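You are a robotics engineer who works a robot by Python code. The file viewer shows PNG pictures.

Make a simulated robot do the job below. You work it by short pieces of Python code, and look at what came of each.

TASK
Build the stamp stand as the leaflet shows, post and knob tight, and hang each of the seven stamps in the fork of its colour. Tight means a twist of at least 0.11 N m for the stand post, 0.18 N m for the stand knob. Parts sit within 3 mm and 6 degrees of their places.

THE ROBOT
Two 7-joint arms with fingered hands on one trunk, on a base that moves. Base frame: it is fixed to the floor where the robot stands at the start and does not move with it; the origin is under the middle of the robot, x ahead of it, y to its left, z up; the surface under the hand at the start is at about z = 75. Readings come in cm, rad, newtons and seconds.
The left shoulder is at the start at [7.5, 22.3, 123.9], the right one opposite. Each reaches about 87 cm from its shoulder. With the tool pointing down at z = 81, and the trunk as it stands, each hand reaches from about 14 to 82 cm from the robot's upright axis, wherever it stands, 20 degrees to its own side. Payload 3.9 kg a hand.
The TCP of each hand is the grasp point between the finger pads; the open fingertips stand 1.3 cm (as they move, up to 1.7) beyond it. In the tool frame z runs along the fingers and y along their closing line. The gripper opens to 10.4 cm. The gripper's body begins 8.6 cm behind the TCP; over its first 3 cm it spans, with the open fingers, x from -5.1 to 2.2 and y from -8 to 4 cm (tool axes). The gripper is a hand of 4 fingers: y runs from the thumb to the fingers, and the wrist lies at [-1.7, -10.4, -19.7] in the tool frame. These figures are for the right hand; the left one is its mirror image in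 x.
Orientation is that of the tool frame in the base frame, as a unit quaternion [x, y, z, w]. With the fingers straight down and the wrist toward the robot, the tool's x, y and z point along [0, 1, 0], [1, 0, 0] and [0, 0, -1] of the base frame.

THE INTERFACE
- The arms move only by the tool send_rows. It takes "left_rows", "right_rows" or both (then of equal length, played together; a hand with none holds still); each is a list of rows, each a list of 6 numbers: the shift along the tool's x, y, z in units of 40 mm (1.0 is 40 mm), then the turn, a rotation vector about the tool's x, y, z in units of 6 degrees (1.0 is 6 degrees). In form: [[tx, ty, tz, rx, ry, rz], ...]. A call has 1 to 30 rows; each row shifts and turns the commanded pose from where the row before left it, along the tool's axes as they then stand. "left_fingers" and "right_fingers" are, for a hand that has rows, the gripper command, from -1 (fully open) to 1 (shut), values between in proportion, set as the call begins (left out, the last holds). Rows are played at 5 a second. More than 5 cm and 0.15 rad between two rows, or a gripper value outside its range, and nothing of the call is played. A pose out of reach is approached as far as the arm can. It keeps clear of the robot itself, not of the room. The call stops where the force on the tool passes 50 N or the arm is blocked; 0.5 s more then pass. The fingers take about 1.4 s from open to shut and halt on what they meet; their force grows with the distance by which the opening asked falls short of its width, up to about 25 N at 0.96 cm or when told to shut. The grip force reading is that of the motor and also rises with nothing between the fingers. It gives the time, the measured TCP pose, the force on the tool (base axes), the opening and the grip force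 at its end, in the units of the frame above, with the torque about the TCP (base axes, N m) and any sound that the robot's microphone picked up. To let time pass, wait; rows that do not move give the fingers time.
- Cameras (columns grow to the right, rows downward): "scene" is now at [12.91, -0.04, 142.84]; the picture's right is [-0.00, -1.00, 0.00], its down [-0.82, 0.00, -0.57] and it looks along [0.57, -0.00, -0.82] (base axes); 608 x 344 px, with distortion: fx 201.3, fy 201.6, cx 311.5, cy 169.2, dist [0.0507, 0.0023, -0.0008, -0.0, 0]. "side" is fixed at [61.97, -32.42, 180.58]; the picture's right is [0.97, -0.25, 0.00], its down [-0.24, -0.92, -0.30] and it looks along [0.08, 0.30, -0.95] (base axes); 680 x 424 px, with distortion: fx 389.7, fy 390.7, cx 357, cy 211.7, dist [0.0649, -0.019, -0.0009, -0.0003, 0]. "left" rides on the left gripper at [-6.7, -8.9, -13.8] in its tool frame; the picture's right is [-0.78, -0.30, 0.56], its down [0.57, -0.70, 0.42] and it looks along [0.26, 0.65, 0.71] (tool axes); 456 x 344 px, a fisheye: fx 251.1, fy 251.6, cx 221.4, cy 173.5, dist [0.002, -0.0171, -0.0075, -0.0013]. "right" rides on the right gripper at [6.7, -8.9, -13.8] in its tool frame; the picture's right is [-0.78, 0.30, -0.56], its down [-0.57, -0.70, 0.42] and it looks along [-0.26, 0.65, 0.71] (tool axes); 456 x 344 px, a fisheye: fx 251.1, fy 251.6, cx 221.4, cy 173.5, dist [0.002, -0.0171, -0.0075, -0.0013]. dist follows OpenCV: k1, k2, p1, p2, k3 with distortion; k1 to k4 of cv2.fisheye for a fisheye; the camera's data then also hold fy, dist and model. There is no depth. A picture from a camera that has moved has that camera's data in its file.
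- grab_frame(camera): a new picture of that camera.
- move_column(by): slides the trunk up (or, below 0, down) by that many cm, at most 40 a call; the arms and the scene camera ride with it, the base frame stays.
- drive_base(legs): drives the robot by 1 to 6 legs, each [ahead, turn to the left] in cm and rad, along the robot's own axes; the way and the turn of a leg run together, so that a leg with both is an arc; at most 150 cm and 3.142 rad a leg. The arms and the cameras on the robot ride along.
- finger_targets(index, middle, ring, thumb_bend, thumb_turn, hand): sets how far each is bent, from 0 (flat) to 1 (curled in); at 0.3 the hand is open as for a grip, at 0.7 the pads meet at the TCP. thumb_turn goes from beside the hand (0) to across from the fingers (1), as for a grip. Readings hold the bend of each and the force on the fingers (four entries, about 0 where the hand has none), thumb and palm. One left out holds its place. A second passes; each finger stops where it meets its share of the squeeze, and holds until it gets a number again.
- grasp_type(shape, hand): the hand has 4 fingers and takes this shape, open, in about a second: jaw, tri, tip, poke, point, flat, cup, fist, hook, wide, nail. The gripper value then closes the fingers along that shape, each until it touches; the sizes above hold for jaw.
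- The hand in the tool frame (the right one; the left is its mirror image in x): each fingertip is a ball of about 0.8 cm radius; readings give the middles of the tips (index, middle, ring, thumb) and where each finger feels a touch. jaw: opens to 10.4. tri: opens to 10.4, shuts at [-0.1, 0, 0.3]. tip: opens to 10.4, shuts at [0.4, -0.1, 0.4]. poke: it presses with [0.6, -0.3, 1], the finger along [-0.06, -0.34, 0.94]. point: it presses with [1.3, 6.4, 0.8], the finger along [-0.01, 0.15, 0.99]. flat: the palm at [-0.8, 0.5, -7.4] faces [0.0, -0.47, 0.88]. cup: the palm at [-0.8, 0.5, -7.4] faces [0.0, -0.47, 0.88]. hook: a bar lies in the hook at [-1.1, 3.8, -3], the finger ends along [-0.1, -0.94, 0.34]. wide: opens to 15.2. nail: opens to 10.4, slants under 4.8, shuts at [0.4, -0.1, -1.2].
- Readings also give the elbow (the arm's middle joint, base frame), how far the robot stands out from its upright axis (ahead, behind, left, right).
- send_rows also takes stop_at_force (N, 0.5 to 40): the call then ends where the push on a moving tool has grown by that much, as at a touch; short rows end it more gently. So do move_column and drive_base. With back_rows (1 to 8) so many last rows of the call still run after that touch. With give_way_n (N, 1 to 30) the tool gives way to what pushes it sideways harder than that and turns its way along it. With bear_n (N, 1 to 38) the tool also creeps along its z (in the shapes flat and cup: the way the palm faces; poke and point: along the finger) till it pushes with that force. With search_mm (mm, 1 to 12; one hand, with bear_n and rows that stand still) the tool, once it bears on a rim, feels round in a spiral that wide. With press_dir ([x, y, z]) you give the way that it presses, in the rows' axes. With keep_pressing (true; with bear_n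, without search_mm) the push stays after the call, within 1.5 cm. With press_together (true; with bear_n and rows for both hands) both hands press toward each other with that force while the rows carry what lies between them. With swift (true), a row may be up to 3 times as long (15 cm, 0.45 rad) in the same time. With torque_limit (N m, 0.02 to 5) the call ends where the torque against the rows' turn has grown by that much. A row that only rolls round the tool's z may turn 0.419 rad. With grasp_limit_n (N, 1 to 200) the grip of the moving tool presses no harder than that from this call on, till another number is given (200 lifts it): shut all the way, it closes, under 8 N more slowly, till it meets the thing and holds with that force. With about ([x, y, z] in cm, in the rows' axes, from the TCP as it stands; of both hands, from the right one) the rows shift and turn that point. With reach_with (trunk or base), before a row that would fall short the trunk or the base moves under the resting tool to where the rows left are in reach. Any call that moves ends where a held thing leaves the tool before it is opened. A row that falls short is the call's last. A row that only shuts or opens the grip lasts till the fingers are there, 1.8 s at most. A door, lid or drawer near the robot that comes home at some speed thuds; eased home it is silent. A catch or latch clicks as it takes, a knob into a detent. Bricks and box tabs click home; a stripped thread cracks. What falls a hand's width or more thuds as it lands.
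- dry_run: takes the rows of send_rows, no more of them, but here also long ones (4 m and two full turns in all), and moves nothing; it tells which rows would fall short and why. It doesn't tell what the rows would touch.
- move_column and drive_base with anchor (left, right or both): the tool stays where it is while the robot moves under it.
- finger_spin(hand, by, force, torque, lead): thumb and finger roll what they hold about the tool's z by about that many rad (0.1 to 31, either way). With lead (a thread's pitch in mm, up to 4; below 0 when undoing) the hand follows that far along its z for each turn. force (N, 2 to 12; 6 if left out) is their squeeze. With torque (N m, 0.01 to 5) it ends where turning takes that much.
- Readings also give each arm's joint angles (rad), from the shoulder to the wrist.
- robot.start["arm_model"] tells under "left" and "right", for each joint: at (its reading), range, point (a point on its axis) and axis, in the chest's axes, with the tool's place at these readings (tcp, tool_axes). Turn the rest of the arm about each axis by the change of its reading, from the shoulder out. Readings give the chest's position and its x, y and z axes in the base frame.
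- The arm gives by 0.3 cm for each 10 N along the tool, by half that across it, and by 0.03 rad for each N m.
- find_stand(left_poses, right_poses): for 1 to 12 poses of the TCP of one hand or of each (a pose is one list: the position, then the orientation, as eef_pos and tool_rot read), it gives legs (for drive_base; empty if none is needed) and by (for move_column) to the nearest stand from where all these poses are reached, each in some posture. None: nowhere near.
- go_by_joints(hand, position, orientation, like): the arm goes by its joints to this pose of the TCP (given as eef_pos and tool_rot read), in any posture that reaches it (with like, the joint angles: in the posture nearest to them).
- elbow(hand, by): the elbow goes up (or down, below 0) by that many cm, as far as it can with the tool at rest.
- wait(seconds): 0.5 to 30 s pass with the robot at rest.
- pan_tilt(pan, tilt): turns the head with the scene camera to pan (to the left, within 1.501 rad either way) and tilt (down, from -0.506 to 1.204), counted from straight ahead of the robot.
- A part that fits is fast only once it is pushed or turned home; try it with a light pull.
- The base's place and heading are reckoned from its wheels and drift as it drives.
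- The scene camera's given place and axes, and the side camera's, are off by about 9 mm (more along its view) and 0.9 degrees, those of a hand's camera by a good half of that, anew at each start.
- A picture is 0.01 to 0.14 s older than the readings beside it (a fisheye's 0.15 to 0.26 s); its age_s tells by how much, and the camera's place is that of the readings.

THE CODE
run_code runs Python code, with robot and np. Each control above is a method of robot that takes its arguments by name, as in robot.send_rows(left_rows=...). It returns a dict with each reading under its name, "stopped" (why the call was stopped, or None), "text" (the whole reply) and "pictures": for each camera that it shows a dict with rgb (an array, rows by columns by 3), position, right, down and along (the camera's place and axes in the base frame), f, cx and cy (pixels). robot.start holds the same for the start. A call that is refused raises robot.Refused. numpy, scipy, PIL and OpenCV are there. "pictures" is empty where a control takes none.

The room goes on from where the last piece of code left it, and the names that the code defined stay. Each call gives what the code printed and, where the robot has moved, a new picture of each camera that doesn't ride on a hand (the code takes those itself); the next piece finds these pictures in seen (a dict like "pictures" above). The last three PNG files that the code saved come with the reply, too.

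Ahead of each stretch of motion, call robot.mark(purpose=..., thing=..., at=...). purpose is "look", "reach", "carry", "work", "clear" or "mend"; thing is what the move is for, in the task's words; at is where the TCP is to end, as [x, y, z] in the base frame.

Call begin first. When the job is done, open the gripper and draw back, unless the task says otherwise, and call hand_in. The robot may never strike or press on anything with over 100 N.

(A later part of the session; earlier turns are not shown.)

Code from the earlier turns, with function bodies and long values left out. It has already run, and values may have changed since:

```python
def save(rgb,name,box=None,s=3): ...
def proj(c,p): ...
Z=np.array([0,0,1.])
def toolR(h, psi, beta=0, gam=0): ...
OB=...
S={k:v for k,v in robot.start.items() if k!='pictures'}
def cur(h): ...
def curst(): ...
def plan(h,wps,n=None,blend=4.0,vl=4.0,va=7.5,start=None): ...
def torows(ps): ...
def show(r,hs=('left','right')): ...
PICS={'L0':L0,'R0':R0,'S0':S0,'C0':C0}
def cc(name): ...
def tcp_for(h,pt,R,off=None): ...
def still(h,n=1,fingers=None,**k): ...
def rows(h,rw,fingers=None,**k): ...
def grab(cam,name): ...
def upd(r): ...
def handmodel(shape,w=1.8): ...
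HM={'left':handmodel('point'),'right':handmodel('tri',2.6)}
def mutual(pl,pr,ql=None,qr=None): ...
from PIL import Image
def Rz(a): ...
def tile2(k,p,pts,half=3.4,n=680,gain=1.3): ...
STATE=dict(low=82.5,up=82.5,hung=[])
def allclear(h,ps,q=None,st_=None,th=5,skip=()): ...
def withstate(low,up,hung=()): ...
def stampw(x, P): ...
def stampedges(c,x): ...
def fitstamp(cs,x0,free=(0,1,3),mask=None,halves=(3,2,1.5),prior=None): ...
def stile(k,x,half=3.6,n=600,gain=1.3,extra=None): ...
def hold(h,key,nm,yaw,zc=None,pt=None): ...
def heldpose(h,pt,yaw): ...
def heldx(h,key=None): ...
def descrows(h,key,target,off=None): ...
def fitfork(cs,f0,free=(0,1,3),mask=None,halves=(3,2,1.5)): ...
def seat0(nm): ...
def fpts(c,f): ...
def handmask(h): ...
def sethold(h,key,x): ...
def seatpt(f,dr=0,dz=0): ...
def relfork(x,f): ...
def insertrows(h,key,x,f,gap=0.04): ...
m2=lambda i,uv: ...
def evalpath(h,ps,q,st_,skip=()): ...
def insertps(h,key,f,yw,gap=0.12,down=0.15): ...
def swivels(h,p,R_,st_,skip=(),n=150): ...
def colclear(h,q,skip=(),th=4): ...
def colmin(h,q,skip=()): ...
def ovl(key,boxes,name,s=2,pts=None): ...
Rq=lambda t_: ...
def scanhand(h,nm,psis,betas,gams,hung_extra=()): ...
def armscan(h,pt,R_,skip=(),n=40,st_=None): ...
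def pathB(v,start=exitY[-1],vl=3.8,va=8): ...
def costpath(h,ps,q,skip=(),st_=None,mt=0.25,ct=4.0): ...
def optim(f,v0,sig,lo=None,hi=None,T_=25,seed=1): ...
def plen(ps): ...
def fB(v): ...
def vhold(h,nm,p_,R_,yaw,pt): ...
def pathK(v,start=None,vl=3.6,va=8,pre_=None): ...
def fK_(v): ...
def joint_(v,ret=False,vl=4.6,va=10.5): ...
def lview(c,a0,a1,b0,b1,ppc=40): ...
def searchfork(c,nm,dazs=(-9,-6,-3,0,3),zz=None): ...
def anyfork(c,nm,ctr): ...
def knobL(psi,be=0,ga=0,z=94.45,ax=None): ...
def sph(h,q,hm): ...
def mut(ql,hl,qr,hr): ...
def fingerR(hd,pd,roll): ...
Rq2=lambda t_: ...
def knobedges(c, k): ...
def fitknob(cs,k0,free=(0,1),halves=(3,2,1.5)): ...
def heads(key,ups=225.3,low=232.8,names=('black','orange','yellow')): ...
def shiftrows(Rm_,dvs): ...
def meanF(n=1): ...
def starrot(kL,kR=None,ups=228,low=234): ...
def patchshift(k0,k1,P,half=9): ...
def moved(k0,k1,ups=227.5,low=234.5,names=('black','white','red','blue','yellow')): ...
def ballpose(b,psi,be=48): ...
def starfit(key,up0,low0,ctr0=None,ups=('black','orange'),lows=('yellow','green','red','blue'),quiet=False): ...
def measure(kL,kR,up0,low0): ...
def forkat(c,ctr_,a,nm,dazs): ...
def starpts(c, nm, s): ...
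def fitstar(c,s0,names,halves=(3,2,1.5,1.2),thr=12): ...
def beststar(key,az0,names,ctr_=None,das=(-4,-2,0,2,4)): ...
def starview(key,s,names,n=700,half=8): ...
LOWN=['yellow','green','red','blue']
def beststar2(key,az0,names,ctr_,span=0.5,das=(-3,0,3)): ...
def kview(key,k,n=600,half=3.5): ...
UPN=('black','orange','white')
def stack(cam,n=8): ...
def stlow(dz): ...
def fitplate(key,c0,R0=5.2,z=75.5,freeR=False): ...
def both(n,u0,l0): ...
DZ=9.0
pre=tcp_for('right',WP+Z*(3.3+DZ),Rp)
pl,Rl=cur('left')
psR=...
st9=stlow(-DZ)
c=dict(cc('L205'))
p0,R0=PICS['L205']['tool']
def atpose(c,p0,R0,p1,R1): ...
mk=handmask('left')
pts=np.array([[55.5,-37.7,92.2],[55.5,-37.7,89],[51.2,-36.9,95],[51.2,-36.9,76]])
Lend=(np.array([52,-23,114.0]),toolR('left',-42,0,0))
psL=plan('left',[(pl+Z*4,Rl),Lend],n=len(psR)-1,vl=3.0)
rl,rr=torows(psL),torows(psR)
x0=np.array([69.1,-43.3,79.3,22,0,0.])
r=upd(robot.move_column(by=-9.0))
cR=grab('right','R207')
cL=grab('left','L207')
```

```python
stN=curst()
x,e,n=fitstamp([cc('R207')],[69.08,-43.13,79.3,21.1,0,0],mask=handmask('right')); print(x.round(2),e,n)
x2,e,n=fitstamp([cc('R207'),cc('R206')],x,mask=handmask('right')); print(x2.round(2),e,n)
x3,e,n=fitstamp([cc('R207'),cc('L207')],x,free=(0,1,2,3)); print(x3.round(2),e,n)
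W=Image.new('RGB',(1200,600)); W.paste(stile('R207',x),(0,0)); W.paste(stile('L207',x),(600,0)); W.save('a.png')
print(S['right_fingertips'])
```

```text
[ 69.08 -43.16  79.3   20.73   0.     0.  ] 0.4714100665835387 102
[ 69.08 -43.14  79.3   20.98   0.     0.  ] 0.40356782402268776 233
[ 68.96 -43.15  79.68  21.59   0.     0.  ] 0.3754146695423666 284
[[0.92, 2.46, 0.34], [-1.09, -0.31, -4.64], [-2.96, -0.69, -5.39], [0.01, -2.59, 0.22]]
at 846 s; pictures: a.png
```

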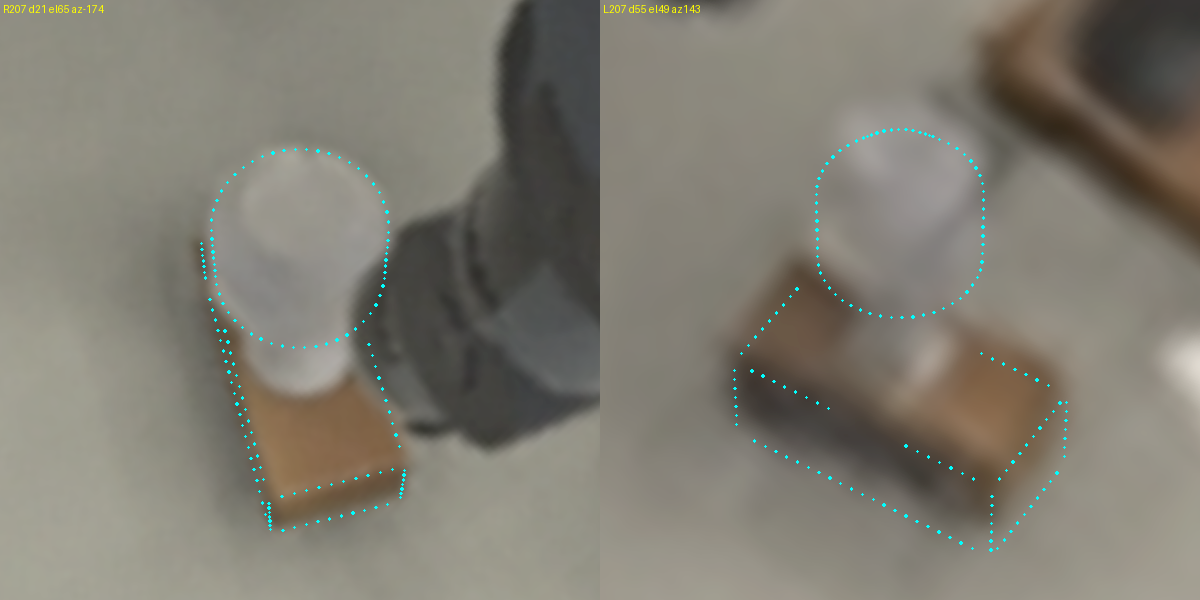

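```python
WP=np.array([69.08,-43.15,79.3])
rw=descrows('right','R207',WP,off=(0.42,-0.2,0.38))
robot.mark(purpose='reach',thing='white stamp',at=[float(v) for v in tcp_for('right',WP,cur('right')[1],(0.42,-0.2,0.38))])
r=rows('right',rw)
cR=grab('right','R208')
pm,Rm=PICS['R208']['tool']
x,e,n=fitstamp([cc('R208')],[69.08,-43.15,79.3,21,0,0],mask=handmask('right')); print(x.round(2),e,n,'in tool',(Rm.T@(x[:3]-pm)).round(2),'prior in tool',(Rm.T@(WP-pm)).round(2))
stile('R208',x).save('a.png')
```

```text
dv [ 0.3   0.21 -3.43]
t 847.4 stopped None
right [ 69.58 -43.44  79.53] psi 23.9 z [-0.098  0.22  -0.97 ] F [-1.2, -0.1, -0.1] T [0.02, 0.02, 0.02] w 3.22 gf 0.1 ff [0.0, 0.0, 0.1, 0.1, 0.0, 0.0]
   q [ 0.815  0.794 -0.623  0.806  1.653 -1.019 -0.651] elb [30.19, -42.27, 107.7] (0.8, 'tray', 'hand19') chest z 118.84
   right joints allow a turn about the tool's z of : [2.094, 0.0]
   tips [[0.92, 2.46, 0.34], [-1.09, -0.31, -4.64], [-2.96, -0.69, -5.39], [0.01, -2.59, 0.22]]
[ 69.16 -43.17  79.3   19.33   0.     0.  ] 0.387888982932699 84 in tool [ 0.35 -0.28  0.29] prior in tool [ 0.4  -0.35  0.31]
at 847 s; pictures: scene, side, a.png
```

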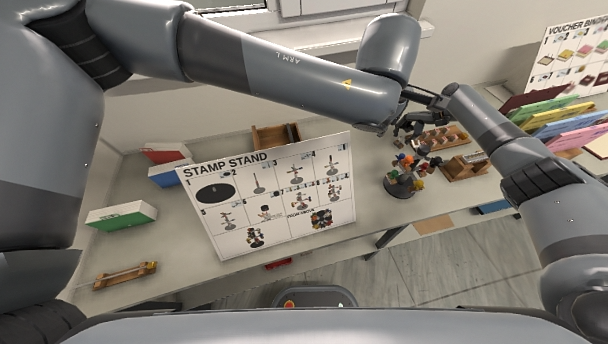

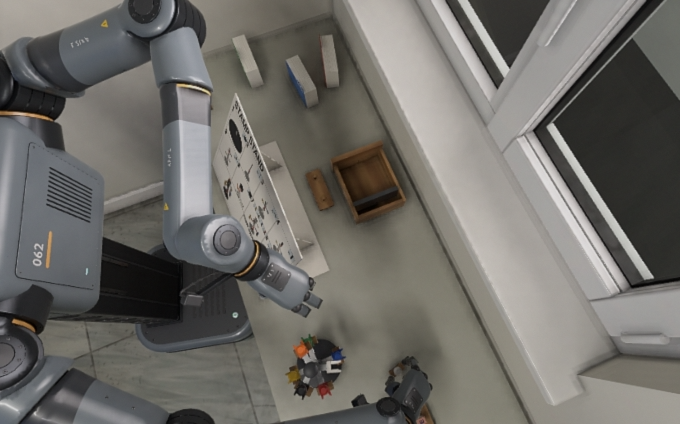

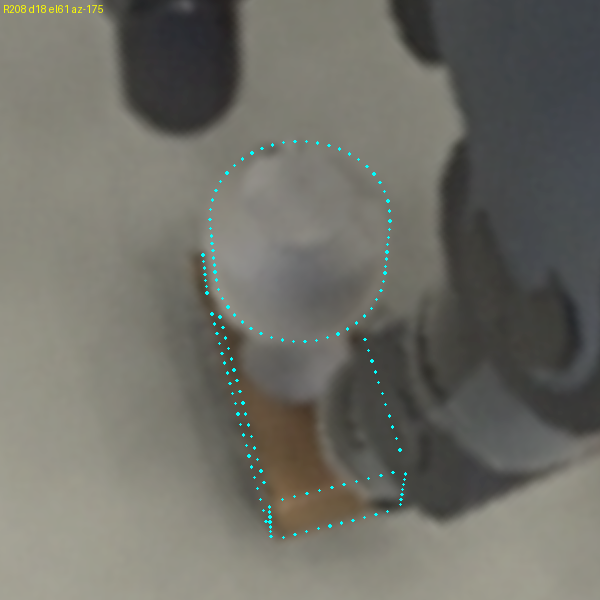

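```python
r=rows('right',[[-0.04/4,-0.09/4,-0.05/4,0,0,0]]+[[0]*6]*3,fingers=1.0,grasp_limit_n=7)
cR=grab('right','R209')
pm,Rm=PICS['R209']['tool']
x,e,n=fitstamp([cc('R209')],[69.12,-43.16,79.3,20.5,0,0],mask=handmask('right')); print(x.round(2),e,n,'in tool',(Rm.T@(x[:3]-pm)).round(2))
x5,e,n=fitstamp([cc('R209')],x,free=(0,1,3,4,5),mask=handmask('right'),prior=[0.15,0.15,0.1,4,4,4]); print(x5.round(2),e,n)
hold('right','R209','white',x[3])
stile('R209',x).save('a.png')
```

```text
t 848.7 stopped None
right [ 69.54 -43.54  79.5 ] psi 23.9 z [-0.098  0.22  -0.97 ] F [-0.9, 0.2, -0.8] T [0.02, 0.0, -0.01] w 1.46 gf 7.1 ff [5.8, 0.0, 0.0, 0.0, 5.8, 0.0]
   q [ 0.817  0.796 -0.621  0.803  1.653 -1.021 -0.653] elb [30.19, -42.27, 107.7] (0.8, 'tray', 'hand19') chest z 118.83
   left_mean force : [-0.09, -0.18, -0.02]
   right_mean force : [-0.04, 0.01, 0.02]
   right_touch : [[0.68, 0.85, 0.41], None, None, [0.01, -0.95, 0.26]]
   right joints allow a turn about the tool's z of : [2.094, 0.0]
   tips [[0.81, 1.29, 0.43], [-1.08, -0.31, -4.86], [-3.0, -0.77, -5.67], [-0.02, -1.72, 0.35]]
[ 69.22 -43.18  79.3   20.44   0.     0.  ] 0.4441052463979369 91 in tool [ 0.41 -0.18  0.33]
[ 69.06 -43.1   79.3   22.47  -0.67  -3.03] 0.27107250720441184 91
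held [ 0.41 -0.22  0.33] world [ 69.19 -43.19  79.3 ]
at 849 s; pictures: scene, side, a.png
```

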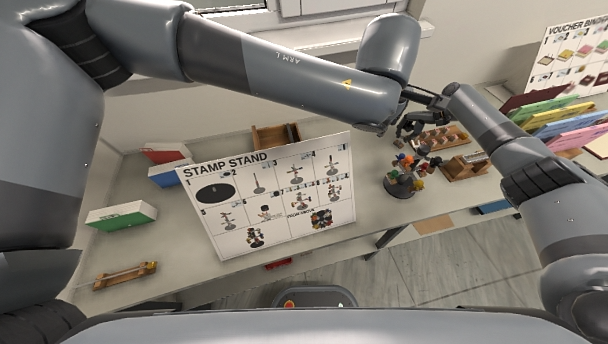

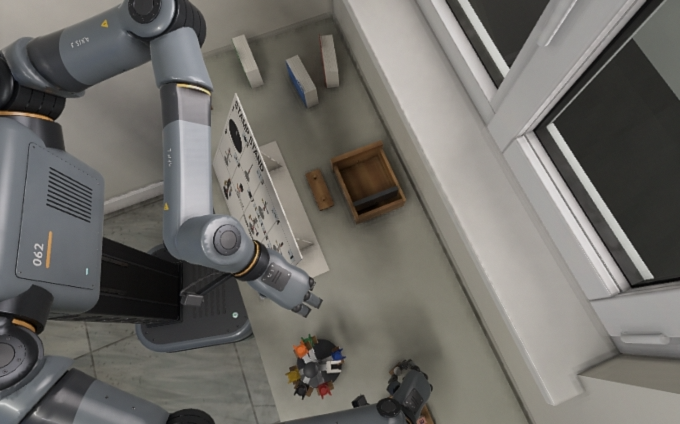

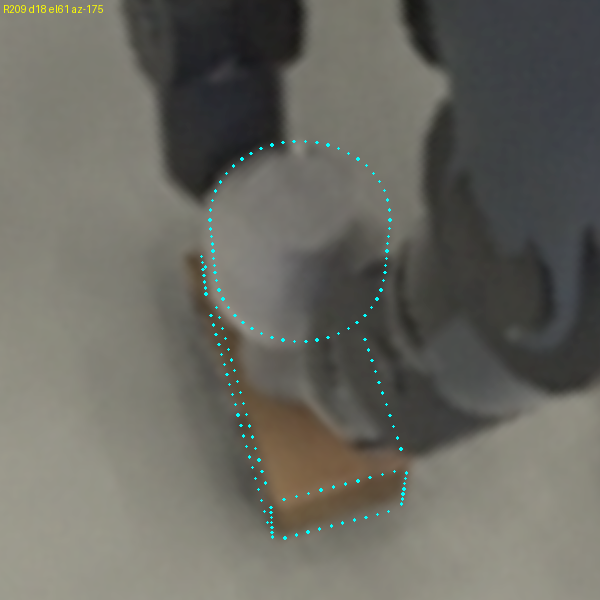

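```python
hold('right','R209','white',21.3)
OBw=OB.pop('white',None)
f=seat0('white'); print(f); yw=f[3]-270
pr,Rr=cur('right')
end=heldpose('right',seatpt(f,4.0,1.2),yw)
mid=heldpose('right',np.array([65.0,-41.0,91.0]),52)
ps=plan('right',[(pr+Z*3.0,Rr),mid,end],vl=3.3,va=7.0,blend=3)
q=allclear('right',ps,skip=('table',),th=6); mutual([cur('left')],ps)
c_,Q,dm,mg=costpath('right',ps,np.array(S['right_joint angles']),skip=('table','tray')); print(Q.round(2),dm.round(1),mg.round(2))
ins=[end]+[heldpose('right',seatpt(f,d_,0.5),yw) for d_ in(2.7,1.5,0.2)]+[heldpose('right',seatpt(f,0.18,-0.25),yw)]
allclear('right',ins,q=q,skip=('fork_white',),th=5)
rw=torows(ps); print(robot.dry_run(right_rows=rw)['text'])
```

```text
held [ 0.41 -0.22  0.33] world [ 69.19 -43.19  79.3 ]
[ 55.37283417 -37.66139778  92.2        349.        ]
right rows 11 err 0.0 margin (0.27, 6) q [ 0.9   0.98 -0.58  1.17  1.88 -1.74 -1.12] elb [ 30. -46. 112.] {'tray': (1.2, 'hand23', 0), 'fork_white': (1.4, 'hand24', 10), 'head_blue': (3.9, 'hand22', 10), 'arm_white': (4.2, 'hand24', 10), 'fork_blue': (5.1, 'hand22', 8), 'top': (5.7, 'hand23', 10)}
mutual (9.6, 11, 'hand14', 'hand6')
[[ 0.81  0.83 -0.62  0.86  1.65 -1.03 -0.61]
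 [ 0.81  0.86 -0.61  0.92  1.67 -1.1  -0.63]
 [ 0.83  0.88 -0.6   0.94  1.7  -1.18 -0.69]
 [ 0.86  0.9  -0.59  0.95  1.73 -1.27 -0.77]
 [ 0.88  0.91 -0.59  0.95  1.76 -1.36 -0.84]
 [ 0.91  0.92 -0.58  0.97  1.78 -1.45 -0.9 ]
 [ 0.92  0.93 -0.58  0.99  1.8  -1.52 -0.96]
 [ 0.91  0.94 -0.58  1.04  1.82 -1.59 -1.01]
 [ 0.91  0.95 -0.58  1.08  1.85 -1.65 -1.06]
 [ 0.91  0.97 -0.58  1.13  1.87 -1.71 -1.11]
 [ 0.91  0.97 -0.58  1.16  1.88 -1.74 -1.13]] [5.6 7.3 8.9 8.5 7.7 7.1 6.2 4.7 3.4 2.2 1.4] [0.82 0.88 0.83 0.74 0.65 0.56 0.48 0.42 0.36 0.3  0.27]
right rows 4 err 0.0 margin (0.3, 6) q [ 0.74  1.08 -0.54  1.4   1.93 -1.66 -1.07] elb [ 26. -48. 112.] {'arm_white': (0.4, 'hand20', 3), 'top': (2.0, 'hand20', 2), 'head_blue': (2.0, 'hand22', 3), 'post': (2.2, 'hand23', 3), 'arm_black': (2.9, 'hand20', 3), 'arm_orange': (2.9, 'hand20', 3), 'head_red': (3.5, 'hand23', 3), 'fork_blue': (3.7, 'hand22', 3), 'arm_blue': (3.8, 'hand22', 3), 'head_orange': (3.9, 'hand17', 3), 'block_black': (4.0, 'hand23', 3), 'block_orange': (4.0, 'hand22', 3), 'fork_orange': (4.3, 'hand17', 3), 'fork_red': (4.7, 'hand23', 3), 'arm_red': (4.7, 'hand23', 3), 'fork_black': (4.7, 'hand23', 2)}
every row is in reach
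right fingertips at the last pose, as now bent (base frame): [[59.1, -36.9, 94.2], [62.0, -39.0, 98.9], [63.9, -39.7, 99.3], [59.6, -39.9, 94.1]]
at 849 s; pictures: scene, side
```

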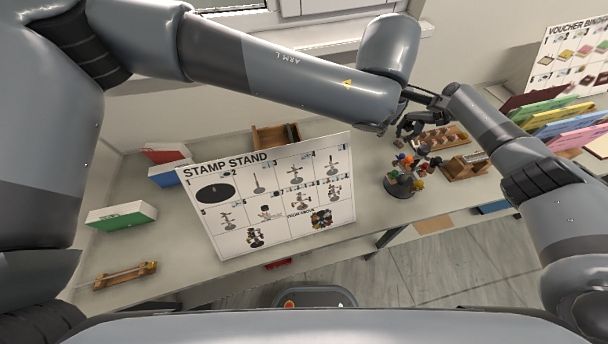

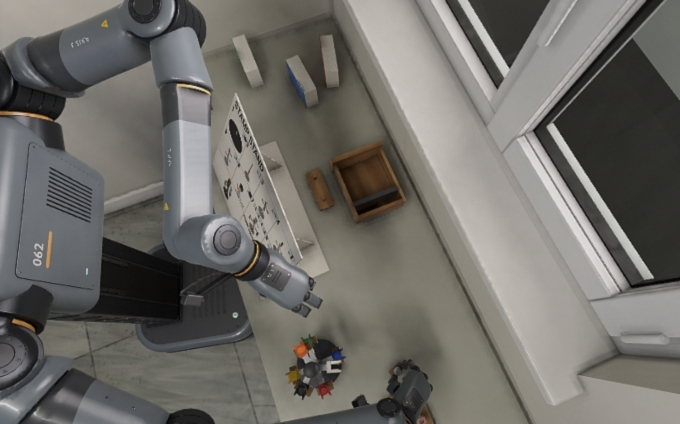

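```python
robot.mark(purpose='carry',thing='white stamp to the white fork',at=[float(v) for v in heldpose('right',seatpt(f,0.18,0),yw)[0]])
r=rows('right',rw)
cR=grab('right','R210'); cL=grab('left','L210')
save(cR['rgb'],'b.png',s=2); save(cL['rgb'],'a.png',s=2)
```

```text
t 851.4 stopped None
right [ 59.63 -38.34  94.3 ] psi 81.5 z [-0.24   0.036 -0.97 ] F [1.0, 0.1, -0.5] T [0.01, 0.02, -0.01] w 1.41 gf 6.7 ff [6.5, 0.0, 0.1, 0.1, 6.5, 0.0]
   q [ 0.899  0.984 -0.576  1.176  1.881 -1.74  -1.117] elb [28.94, -45.73, 112.46] (1.2, 'fork_white', 'hand23') chest z 118.72
   right_touch : [[0.73, 0.86, 0.44], None, None, [0.09, -1.01, 0.35]]
   right joints allow a turn about the tool's z of : [1.92, -0.524]
   tips [[0.81, 1.29, 0.43], [-1.21, -0.16, -5.67], [-3.04, -0.41, -6.44], [-0.16, -1.56, 0.3]]
at 851 s; pictures: scene, side, b.png, a.png
```

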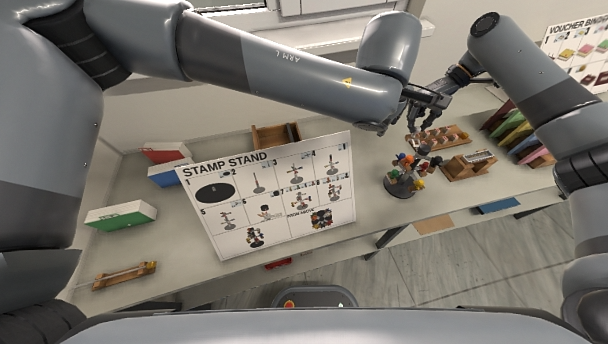

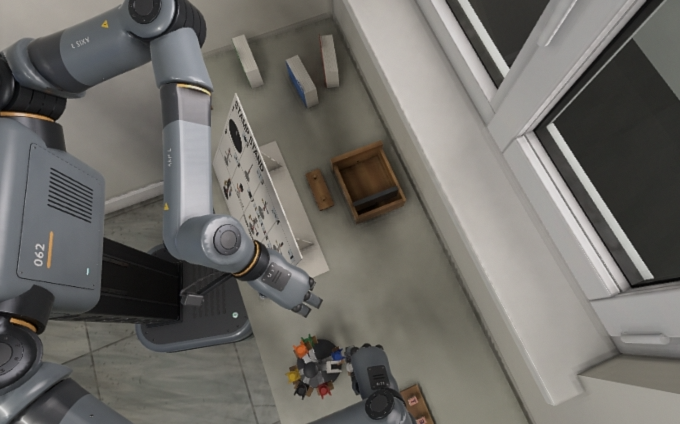

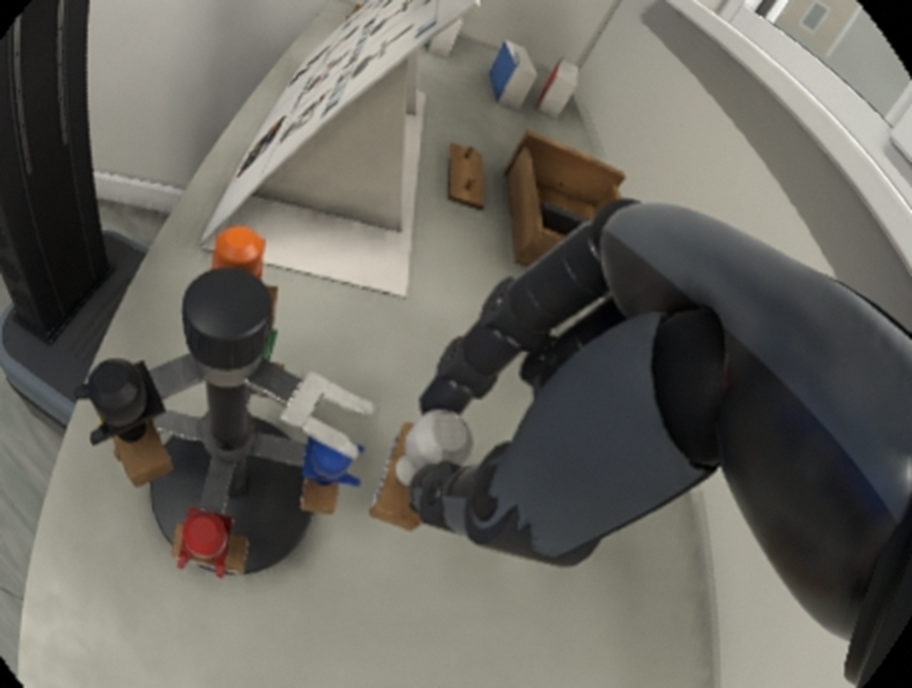

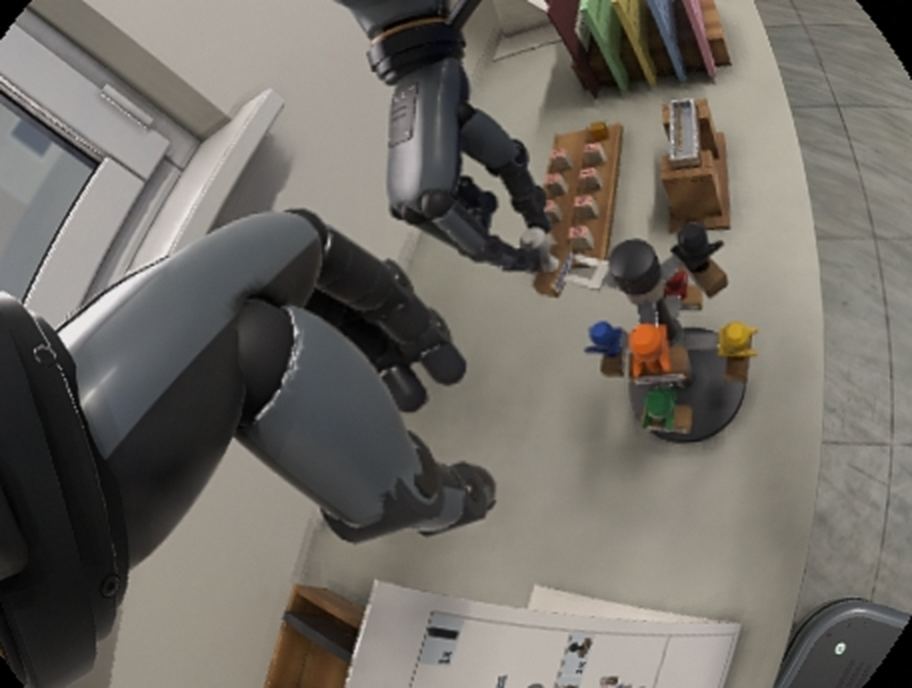

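```python
c=cc('R210')
b=searchfork(c,'white',dazs=(-4,-2,0,2,4)); print(b)
f1=b[1]
xh=heldx('right','R210'); print('held',xh.round(2))
x,e,n=fitstamp([c],xh,free=(0,1,3,4,5),mask=handmask('right'),prior=[0.15,0.15,0.1,4,4,4]); print(x.round(2),e,n,relfork(x,f1))
u=beststar2('R210',229,UPN,(51.2,-36.8),span=0.25); l=beststar2('R210',232.5,LOWN,(51.2,-36.8),span=0.25); print('up',u,'low',l)
W=Image.new('RGB',(1360,680)); W.paste(tile2('R210',np.array(f1[:3]),fpts(c,f1)),(0,0)); W.paste(stile('R210',x,n=680),(680,0)); W.save('a.png')
```

```text
(94.6208563800186, array([ 55.37538177, -37.52409928,  92.2       , 349.7339651 ]), 0.27842472487449044, 50)
held [ 59.17 -38.42  94.13  78.74   0.02   0.07]
[ 59.15 -38.33  94.13  77.72   0.66  -2.97] 0.31665877089261296 89 [ 3.92 -0.1   1.13]
up ((array([ 51.16285646, -36.71167333, 228.9605811 ]), 81, 130), array([229. , 229.2, 229.5, 230.4, 229.5, 229.5])) low ((array([ 51.12989404, -36.68093857, 232.22149419]), 127, 202), array([232.2, 232.6, 232. , 232.5, 232.5, 233.2]))
at 851 s; pictures: a.png
```

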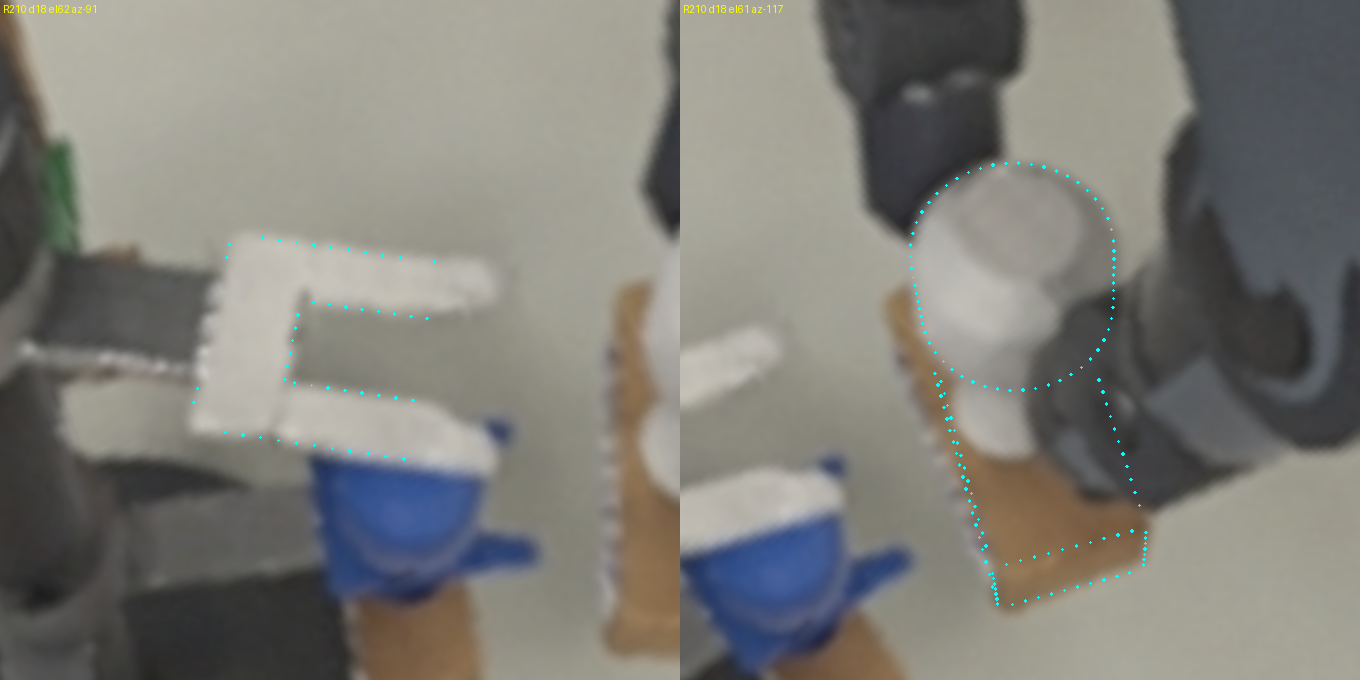

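```python
x,e,n=fitstamp([c],xh,free=(0,1,3),mask=handmask('right')); print(x.round(2),e,n,relfork(x,f1))
xs=xh.copy(); xs[:2]=0.5*(xh[:2]+x[:2]); xs[3]=0.5*(xh[3]+x[3])+0.3; sethold('right','R210',xs)
f=f1.copy(); f[3]=349.4; yw=f[3]-270
ps=plan('right',[heldpose('right',seatpt(f,2.7,0.5),yw)],vl=0.7,va=2.5,start=PICS['R210']['tool'])
r=rows('right',torows(ps))
c=grab('right','R211'); cL=grab('left','L211')
f2,e,n=fitfork([c],f,halves=(2.5,2,1.5),mask=handmask('right')); print('fork',f2.round(2),e,n)
xh=heldx('right','R211'); print('held',xh.round(2),relfork(xh,f2))
x,e,n=fitstamp([c],xh,free=(0,1,3),mask=handmask('right')); print(x.round(2),e,n,relfork(x,f2))
W=Image.new('RGB',(1360,680)); W.paste(tile2('R211',np.array(f2[:3])+Rz(f2[3])[:,0]*1.2,np.vstack([fpts(c,f2),stampw(x,stampedges(c,x)[0])])),(0,0)); W.paste(tile2('L211',np.array(f2[:3])+Rz(f2[3])[:,0]*1.2,np.vstack([fpts(cL,f2),stampw(x,stampedges(cL,x)[0])]),half=4),(680,0)); W.save('a.png')
```

```text
[ 59.22 -38.31  94.13  80.24   0.02   0.07] 0.5303133709885778 97 [ 3.92 -0.09  1.13]
t 852.3 stopped None
right [ 58.59 -38.    93.86] psi 81.2 z [-0.238  0.034 -0.971] F [0.0, 0.6, 0.2] T [-0.02, 0.0, -0.01] w 1.41 gf 7.4 ff [6.5, 0.0, 0.0, 0.0, 6.5, 0.0]
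   q [ 0.85   1.012 -0.562  1.251  1.894 -1.716 -1.093] elb [28.15, -46.1, 111.86] (0.4, 'fork_white', 'hand21') chest z 118.72
   right_touch : [[0.7, 0.75, 0.39], None, None, [0.01, -1.05, 0.29]]
   right joints allow a turn about the tool's z of : [1.92, -0.524]
   tips [[0.81, 1.29, 0.43], [-1.21, -0.16, -5.67], [-3.04, -0.41, -6.44], [-0.16, -1.56, 0.3]]
fork [ 55.35 -37.62  92.2  348.97] 0.3626497556668472 48
held [ 58.17 -38.1   93.63  79.67  -0.06   0.07] [2.86 0.07 0.63]
[ 58.19 -38.04  93.63  80.12  -0.06   0.07] 0.3986928859070736 97 [2.86 0.13 0.63]
at 852 s; pictures: scene, side, a.png
```

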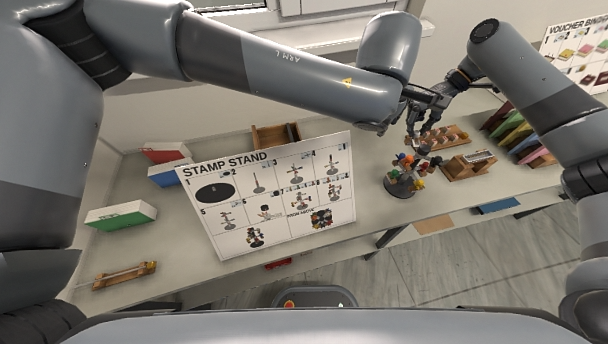

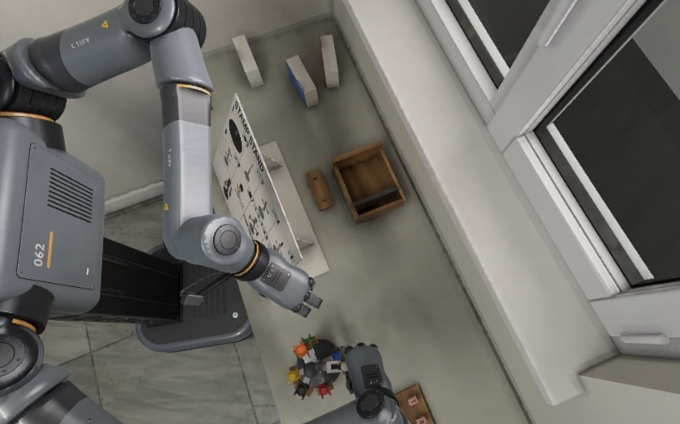

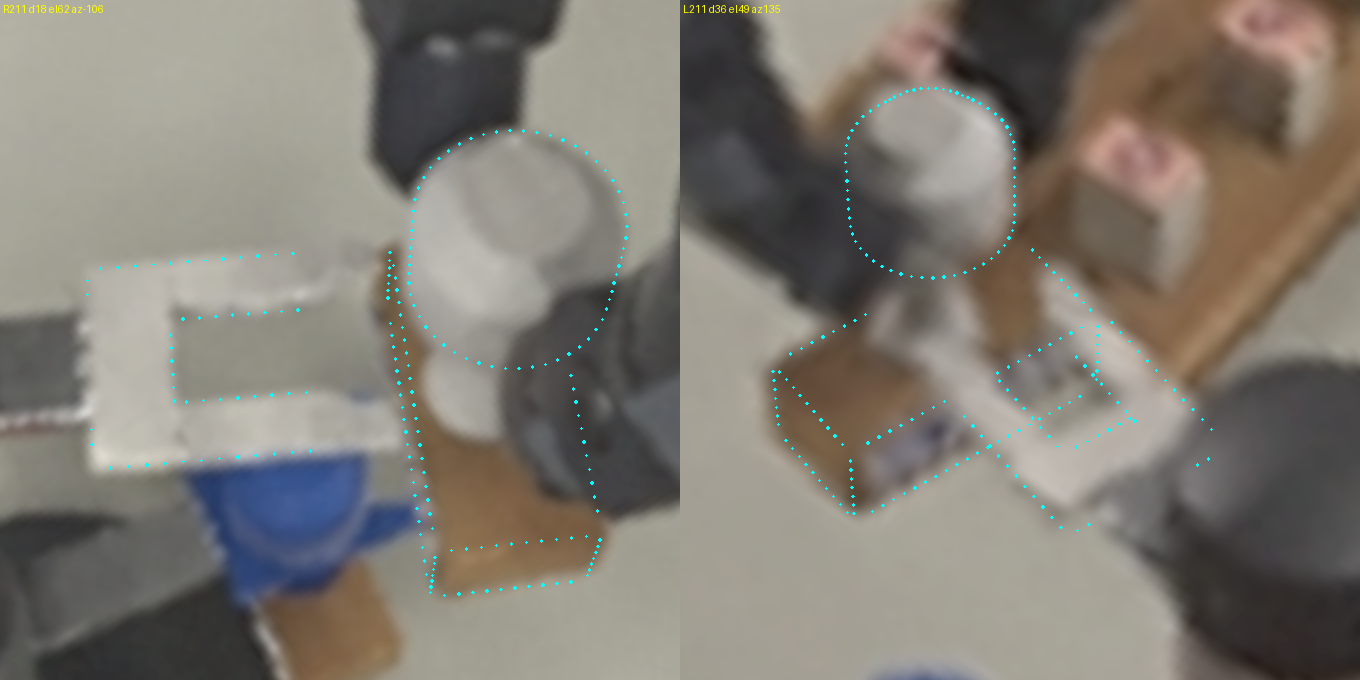

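```python
cL=cc('L211'); cR=cc('R211')
xL,e,n=fitstamp([cL],x,free=(0,1),halves=(2,1.5,1.2)); print('stamp in L',xL.round(2),e,n,(xL-x)[:2].round(2))
best=None
for dx in(-.2,0,.2,.4):
  for dy in(-.4,-.2,0,.2):
    fL,e,n=fitfork([cL],f2+np.array([dx,dy,0,0]),free=(0,1),halves=(1.5,1.2,1.0)); sc=n/(e+.25)
    if best is None or sc>best[0]: best=(sc,fL,e,n)
print('fork in L',best,(best[1]-f2)[:2].round(2))
fL=best[1]
# relative offset in L (fork minus stamp), explained by a height change along the right camera's ray
dR=np.array(f2[:3])-np.array(cR['position']); dR/=dR[2]; dL=np.array(f2[:3])-np.array(cL['position']); dL/=dL[2]
rel=(fL-f2)[:2]-(xL-x)[:2]; A=(dR-dL)[:2]; dz=A@rel/(A@A); print('rel',rel.round(2),'dz',dz.round(2),'res',(rel-A*dz).round(2),'shift',(dR*dz).round(2))
W=Image.new('RGB',(1360,680)); W.paste(tile2('L211',np.array(f2[:3])+Rz(f2[3])[:,0]*1.2,np.vstack([fpts(cL,fL),stampw(xL,stampedges(cL,xL)[0])]),half=4),(0,0)); W.paste(tile2('L211',np.array(f2[:3])+Rz(f2[3])[:,0]*1.2,np.zeros((2,3)),half=4),(680,0)); W.save('a.png')
```

```text
stamp in L [ 58.27 -38.06  93.63  80.12  -0.06   0.07] 0.2292893006653433 138 [ 0.09 -0.02]
fork in L (96.06255420206051, array([ 55.60387399, -37.70270969,  92.2       , 348.96917134]), 0.22885464197883376, 46) [ 0.26 -0.08]
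rel [ 0.17 -0.06] dz 0.1 res [0.12 0.05] shift [-0.01 -0.05  0.1 ]
at 852 s; pictures: a.png
```

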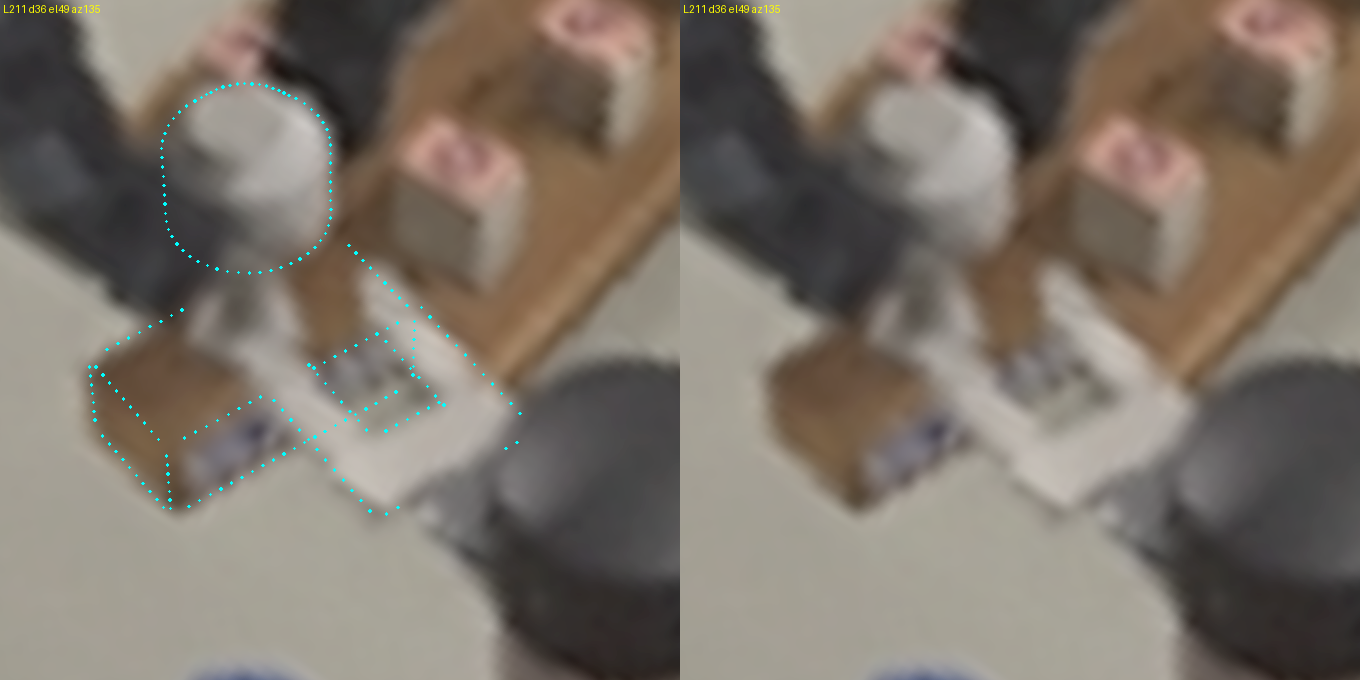

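```python
xs=xh.copy(); xs[:2]=0.5*(xh[:2]+x[:2]); sethold('right','R211',xs)
f=f2+np.array([0.02,-0.04,0.08,0.3]); yw=f[3]-270
ps=insertps('right','R211',f,yw,gap=0.18,down=0.28); print(len(ps))
r=rows('right',torows(ps),stop_at_force=2.0)
c=grab('right','R212'); cL=grab('left','L212')
xh=heldx('right','R212'); print('held',xh.round(2),relfork(xh,f))
x,e,n=fitstamp([c],xh,free=(0,1,3),mask=handmask('right')); print(x.round(2),e,n,relfork(x,f))
W=Image.new('RGB',(1360,680)); W.paste(tile2('R212',np.array(f[:3]),np.vstack([fpts(c,f),stampw(x,stampedges(c,x)[0])])),(0,0)); W.paste(tile2('L212',np.array(f[:3]),np.zeros((2,3)),half=4),(680,0)); W.save('a.png')
```

```text
17
t 855.8 stopped stopped in row 15 (right hand): the force on the tool changed by as much as was asked; the commanded pose now lies on the row's line, as far along as the tool got
right [ 55.96 -37.62  93.11] psi 80.8 z [-0.242  0.037 -0.97 ] F [-0.8, -0.3, 0.9] T [0.01, 0.0, 0.03] w 1.41 gf 7.5 ff [6.7, 0.1, 0.0, 0.0, 6.9, 0.1]
   q [ 0.742  1.084 -0.524  1.407  1.927 -1.669 -1.047] elb [25.34, -47.88, 111.36] (-0.1, 'fork_white', 'hand20') chest z 118.72
   right_touch : [[0.77, 0.87, 0.32], None, None, [0.1, -0.87, 0.31]]
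   right joints allow a turn about the tool's z of : [2.094, -1.92]
   stopped in row 15 (right hand) : the force on the tool changed by as much as was asked; the commanded pose now lies on the row's line, as far along as the tool got
   tips [[0.81, 1.29, 0.43], [-1.21, -0.16, -5.67], [-3.04, -0.41, -6.44], [-0.16, -1.56, 0.3]]
held [ 55.54 -37.62  92.9   79.14  -0.04   0.18] [ 0.16  0.06 -0.18]
[ 55.51 -37.6   92.9   82.42  -0.04   0.18] 0.2943911262180591 83 [ 0.12  0.08 -0.18]
at 856 s; pictures: scene, side, a.png
```

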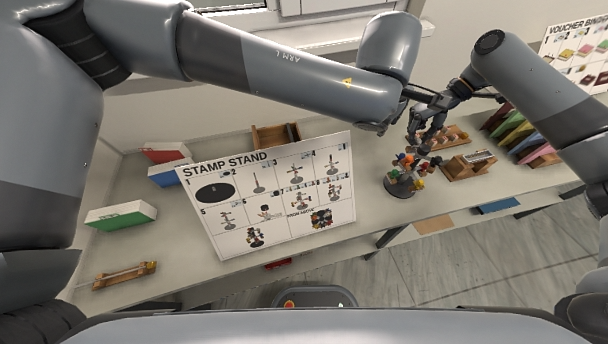

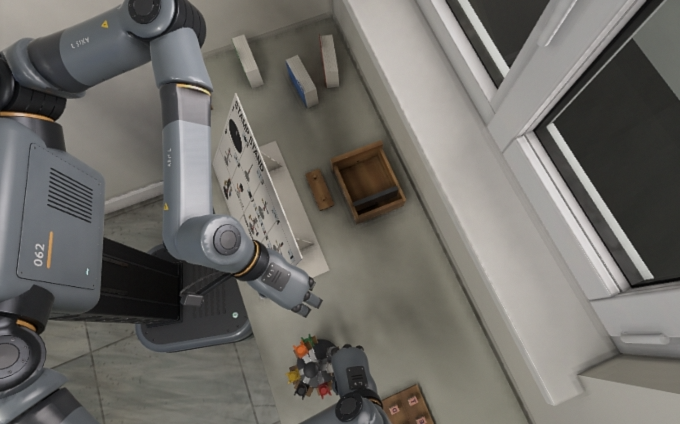

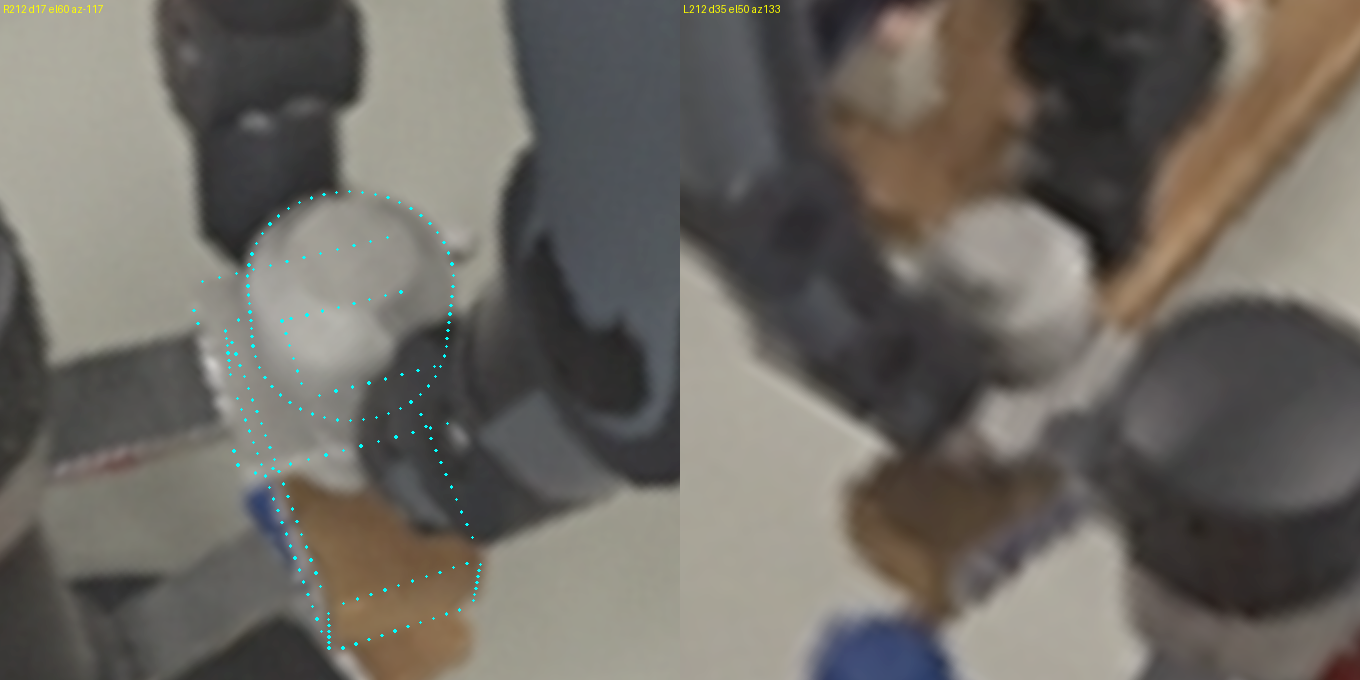

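```python
robot.mark(purpose='clear',thing='white stamp',at=[58.5,-42.0,104.0])
r=still('right',2,fingers=0.34)
c=grab('right','R213'); cL=grab('left','L213')
x,e,n=fitstamp([c],np.r_[x[:3],80,0,0],free=(0,1,3),mask=handmask('right')); print(x.round(2),e,n,relfork(x,f))
W=Image.new('RGB',(1360,680)); W.paste(tile2('R213',np.array(f[:3]),np.vstack([fpts(c,f),stampw(x,stampedges(c,x)[0])])),(0,0)); W.paste(tile2('L213',np.array(f[:3]),np.zeros((2,3)),half=4),(680,0)); W.save('a.png')
HM['right']=handmodel('tip',3.4); withstate(232.4,229.2,list(STATE['hung'])+['white'])
pr,Rr=cur('right')
endp=(np.array([59.0,-42.0,104.0]),toolR('right',68,10,0))
psx=plan('right',[(pr+Z*2.2+Rz(349)[:,0]*0.2,Rr),(pr+Z*5+Rz(349)[:,0]*1.2,Rr),endp],vl=2.6,va=5,blend=1.2)
allclear('right',psx,th=3); mutual([cur('left')],psx); print([p[0].round(1).tolist() for p in psx]); print(robot.dry_run(right_rows=torows(psx))['text'])
```

```text
t 857.4 stopped None
right [ 55.98 -37.63  93.06] psi 80.8 z [-0.242  0.037 -0.97 ] F [0.2, 0.2, 0.9] T [0.03, 0.0, -0.02] w 3.45 gf 0.0 ff [0.0, 0.0, 0.0, 0.0, 0.0, 0.0]
   q [ 0.742  1.084 -0.524  1.407  1.927 -1.669 -1.049] elb [25.34, -47.88, 111.36] (-0.2, 'fork_white', 'hand20') chest z 118.72
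   left_mean force : [0.1, -0.24, -0.13]
   right_mean force : [-0.07, 0.01, 0.47]
   right joints allow a turn about the tool's z of : [2.094, -1.92]
   tips [[0.83, 2.38, 0.39], [-1.09, -0.29, -4.62], [-3.03, -0.74, -5.33], [-0.02, -2.59, 0.27]]
[ 55.55 -37.66  92.9   79.77   0.     0.  ] 0.3495606992395721 91 [ 0.18  0.03 -0.18]
right rows 6 err 0.0 margin (0.27, 6) q [ 0.88  1.18 -0.44  1.33  1.95 -1.69 -0.89] elb [ 26. -49. 116.] {'head_white': (2.2, 'hand11', 0)}
mutual (6.9, 2, 'hand14', 'hand6')
[[56.0, -37.6, 93.1], [56.1, -37.7, 94.3], [56.7, -37.8, 96.8], [57.4, -38.5, 99.0], [58.1, -39.9, 101.0], [58.7, -41.3, 103.0], [59.0, -42.0, 104.0]]
every row is in reach
right fingertips at the last pose, as now bent (base frame): [[58.9, -39.4, 104.0], [60.5, -43.0, 108.6], [62.2, -44.1, 109.0], [57.9, -44.4, 103.9]]
at 857 s; pictures: scene, side, a.png
```

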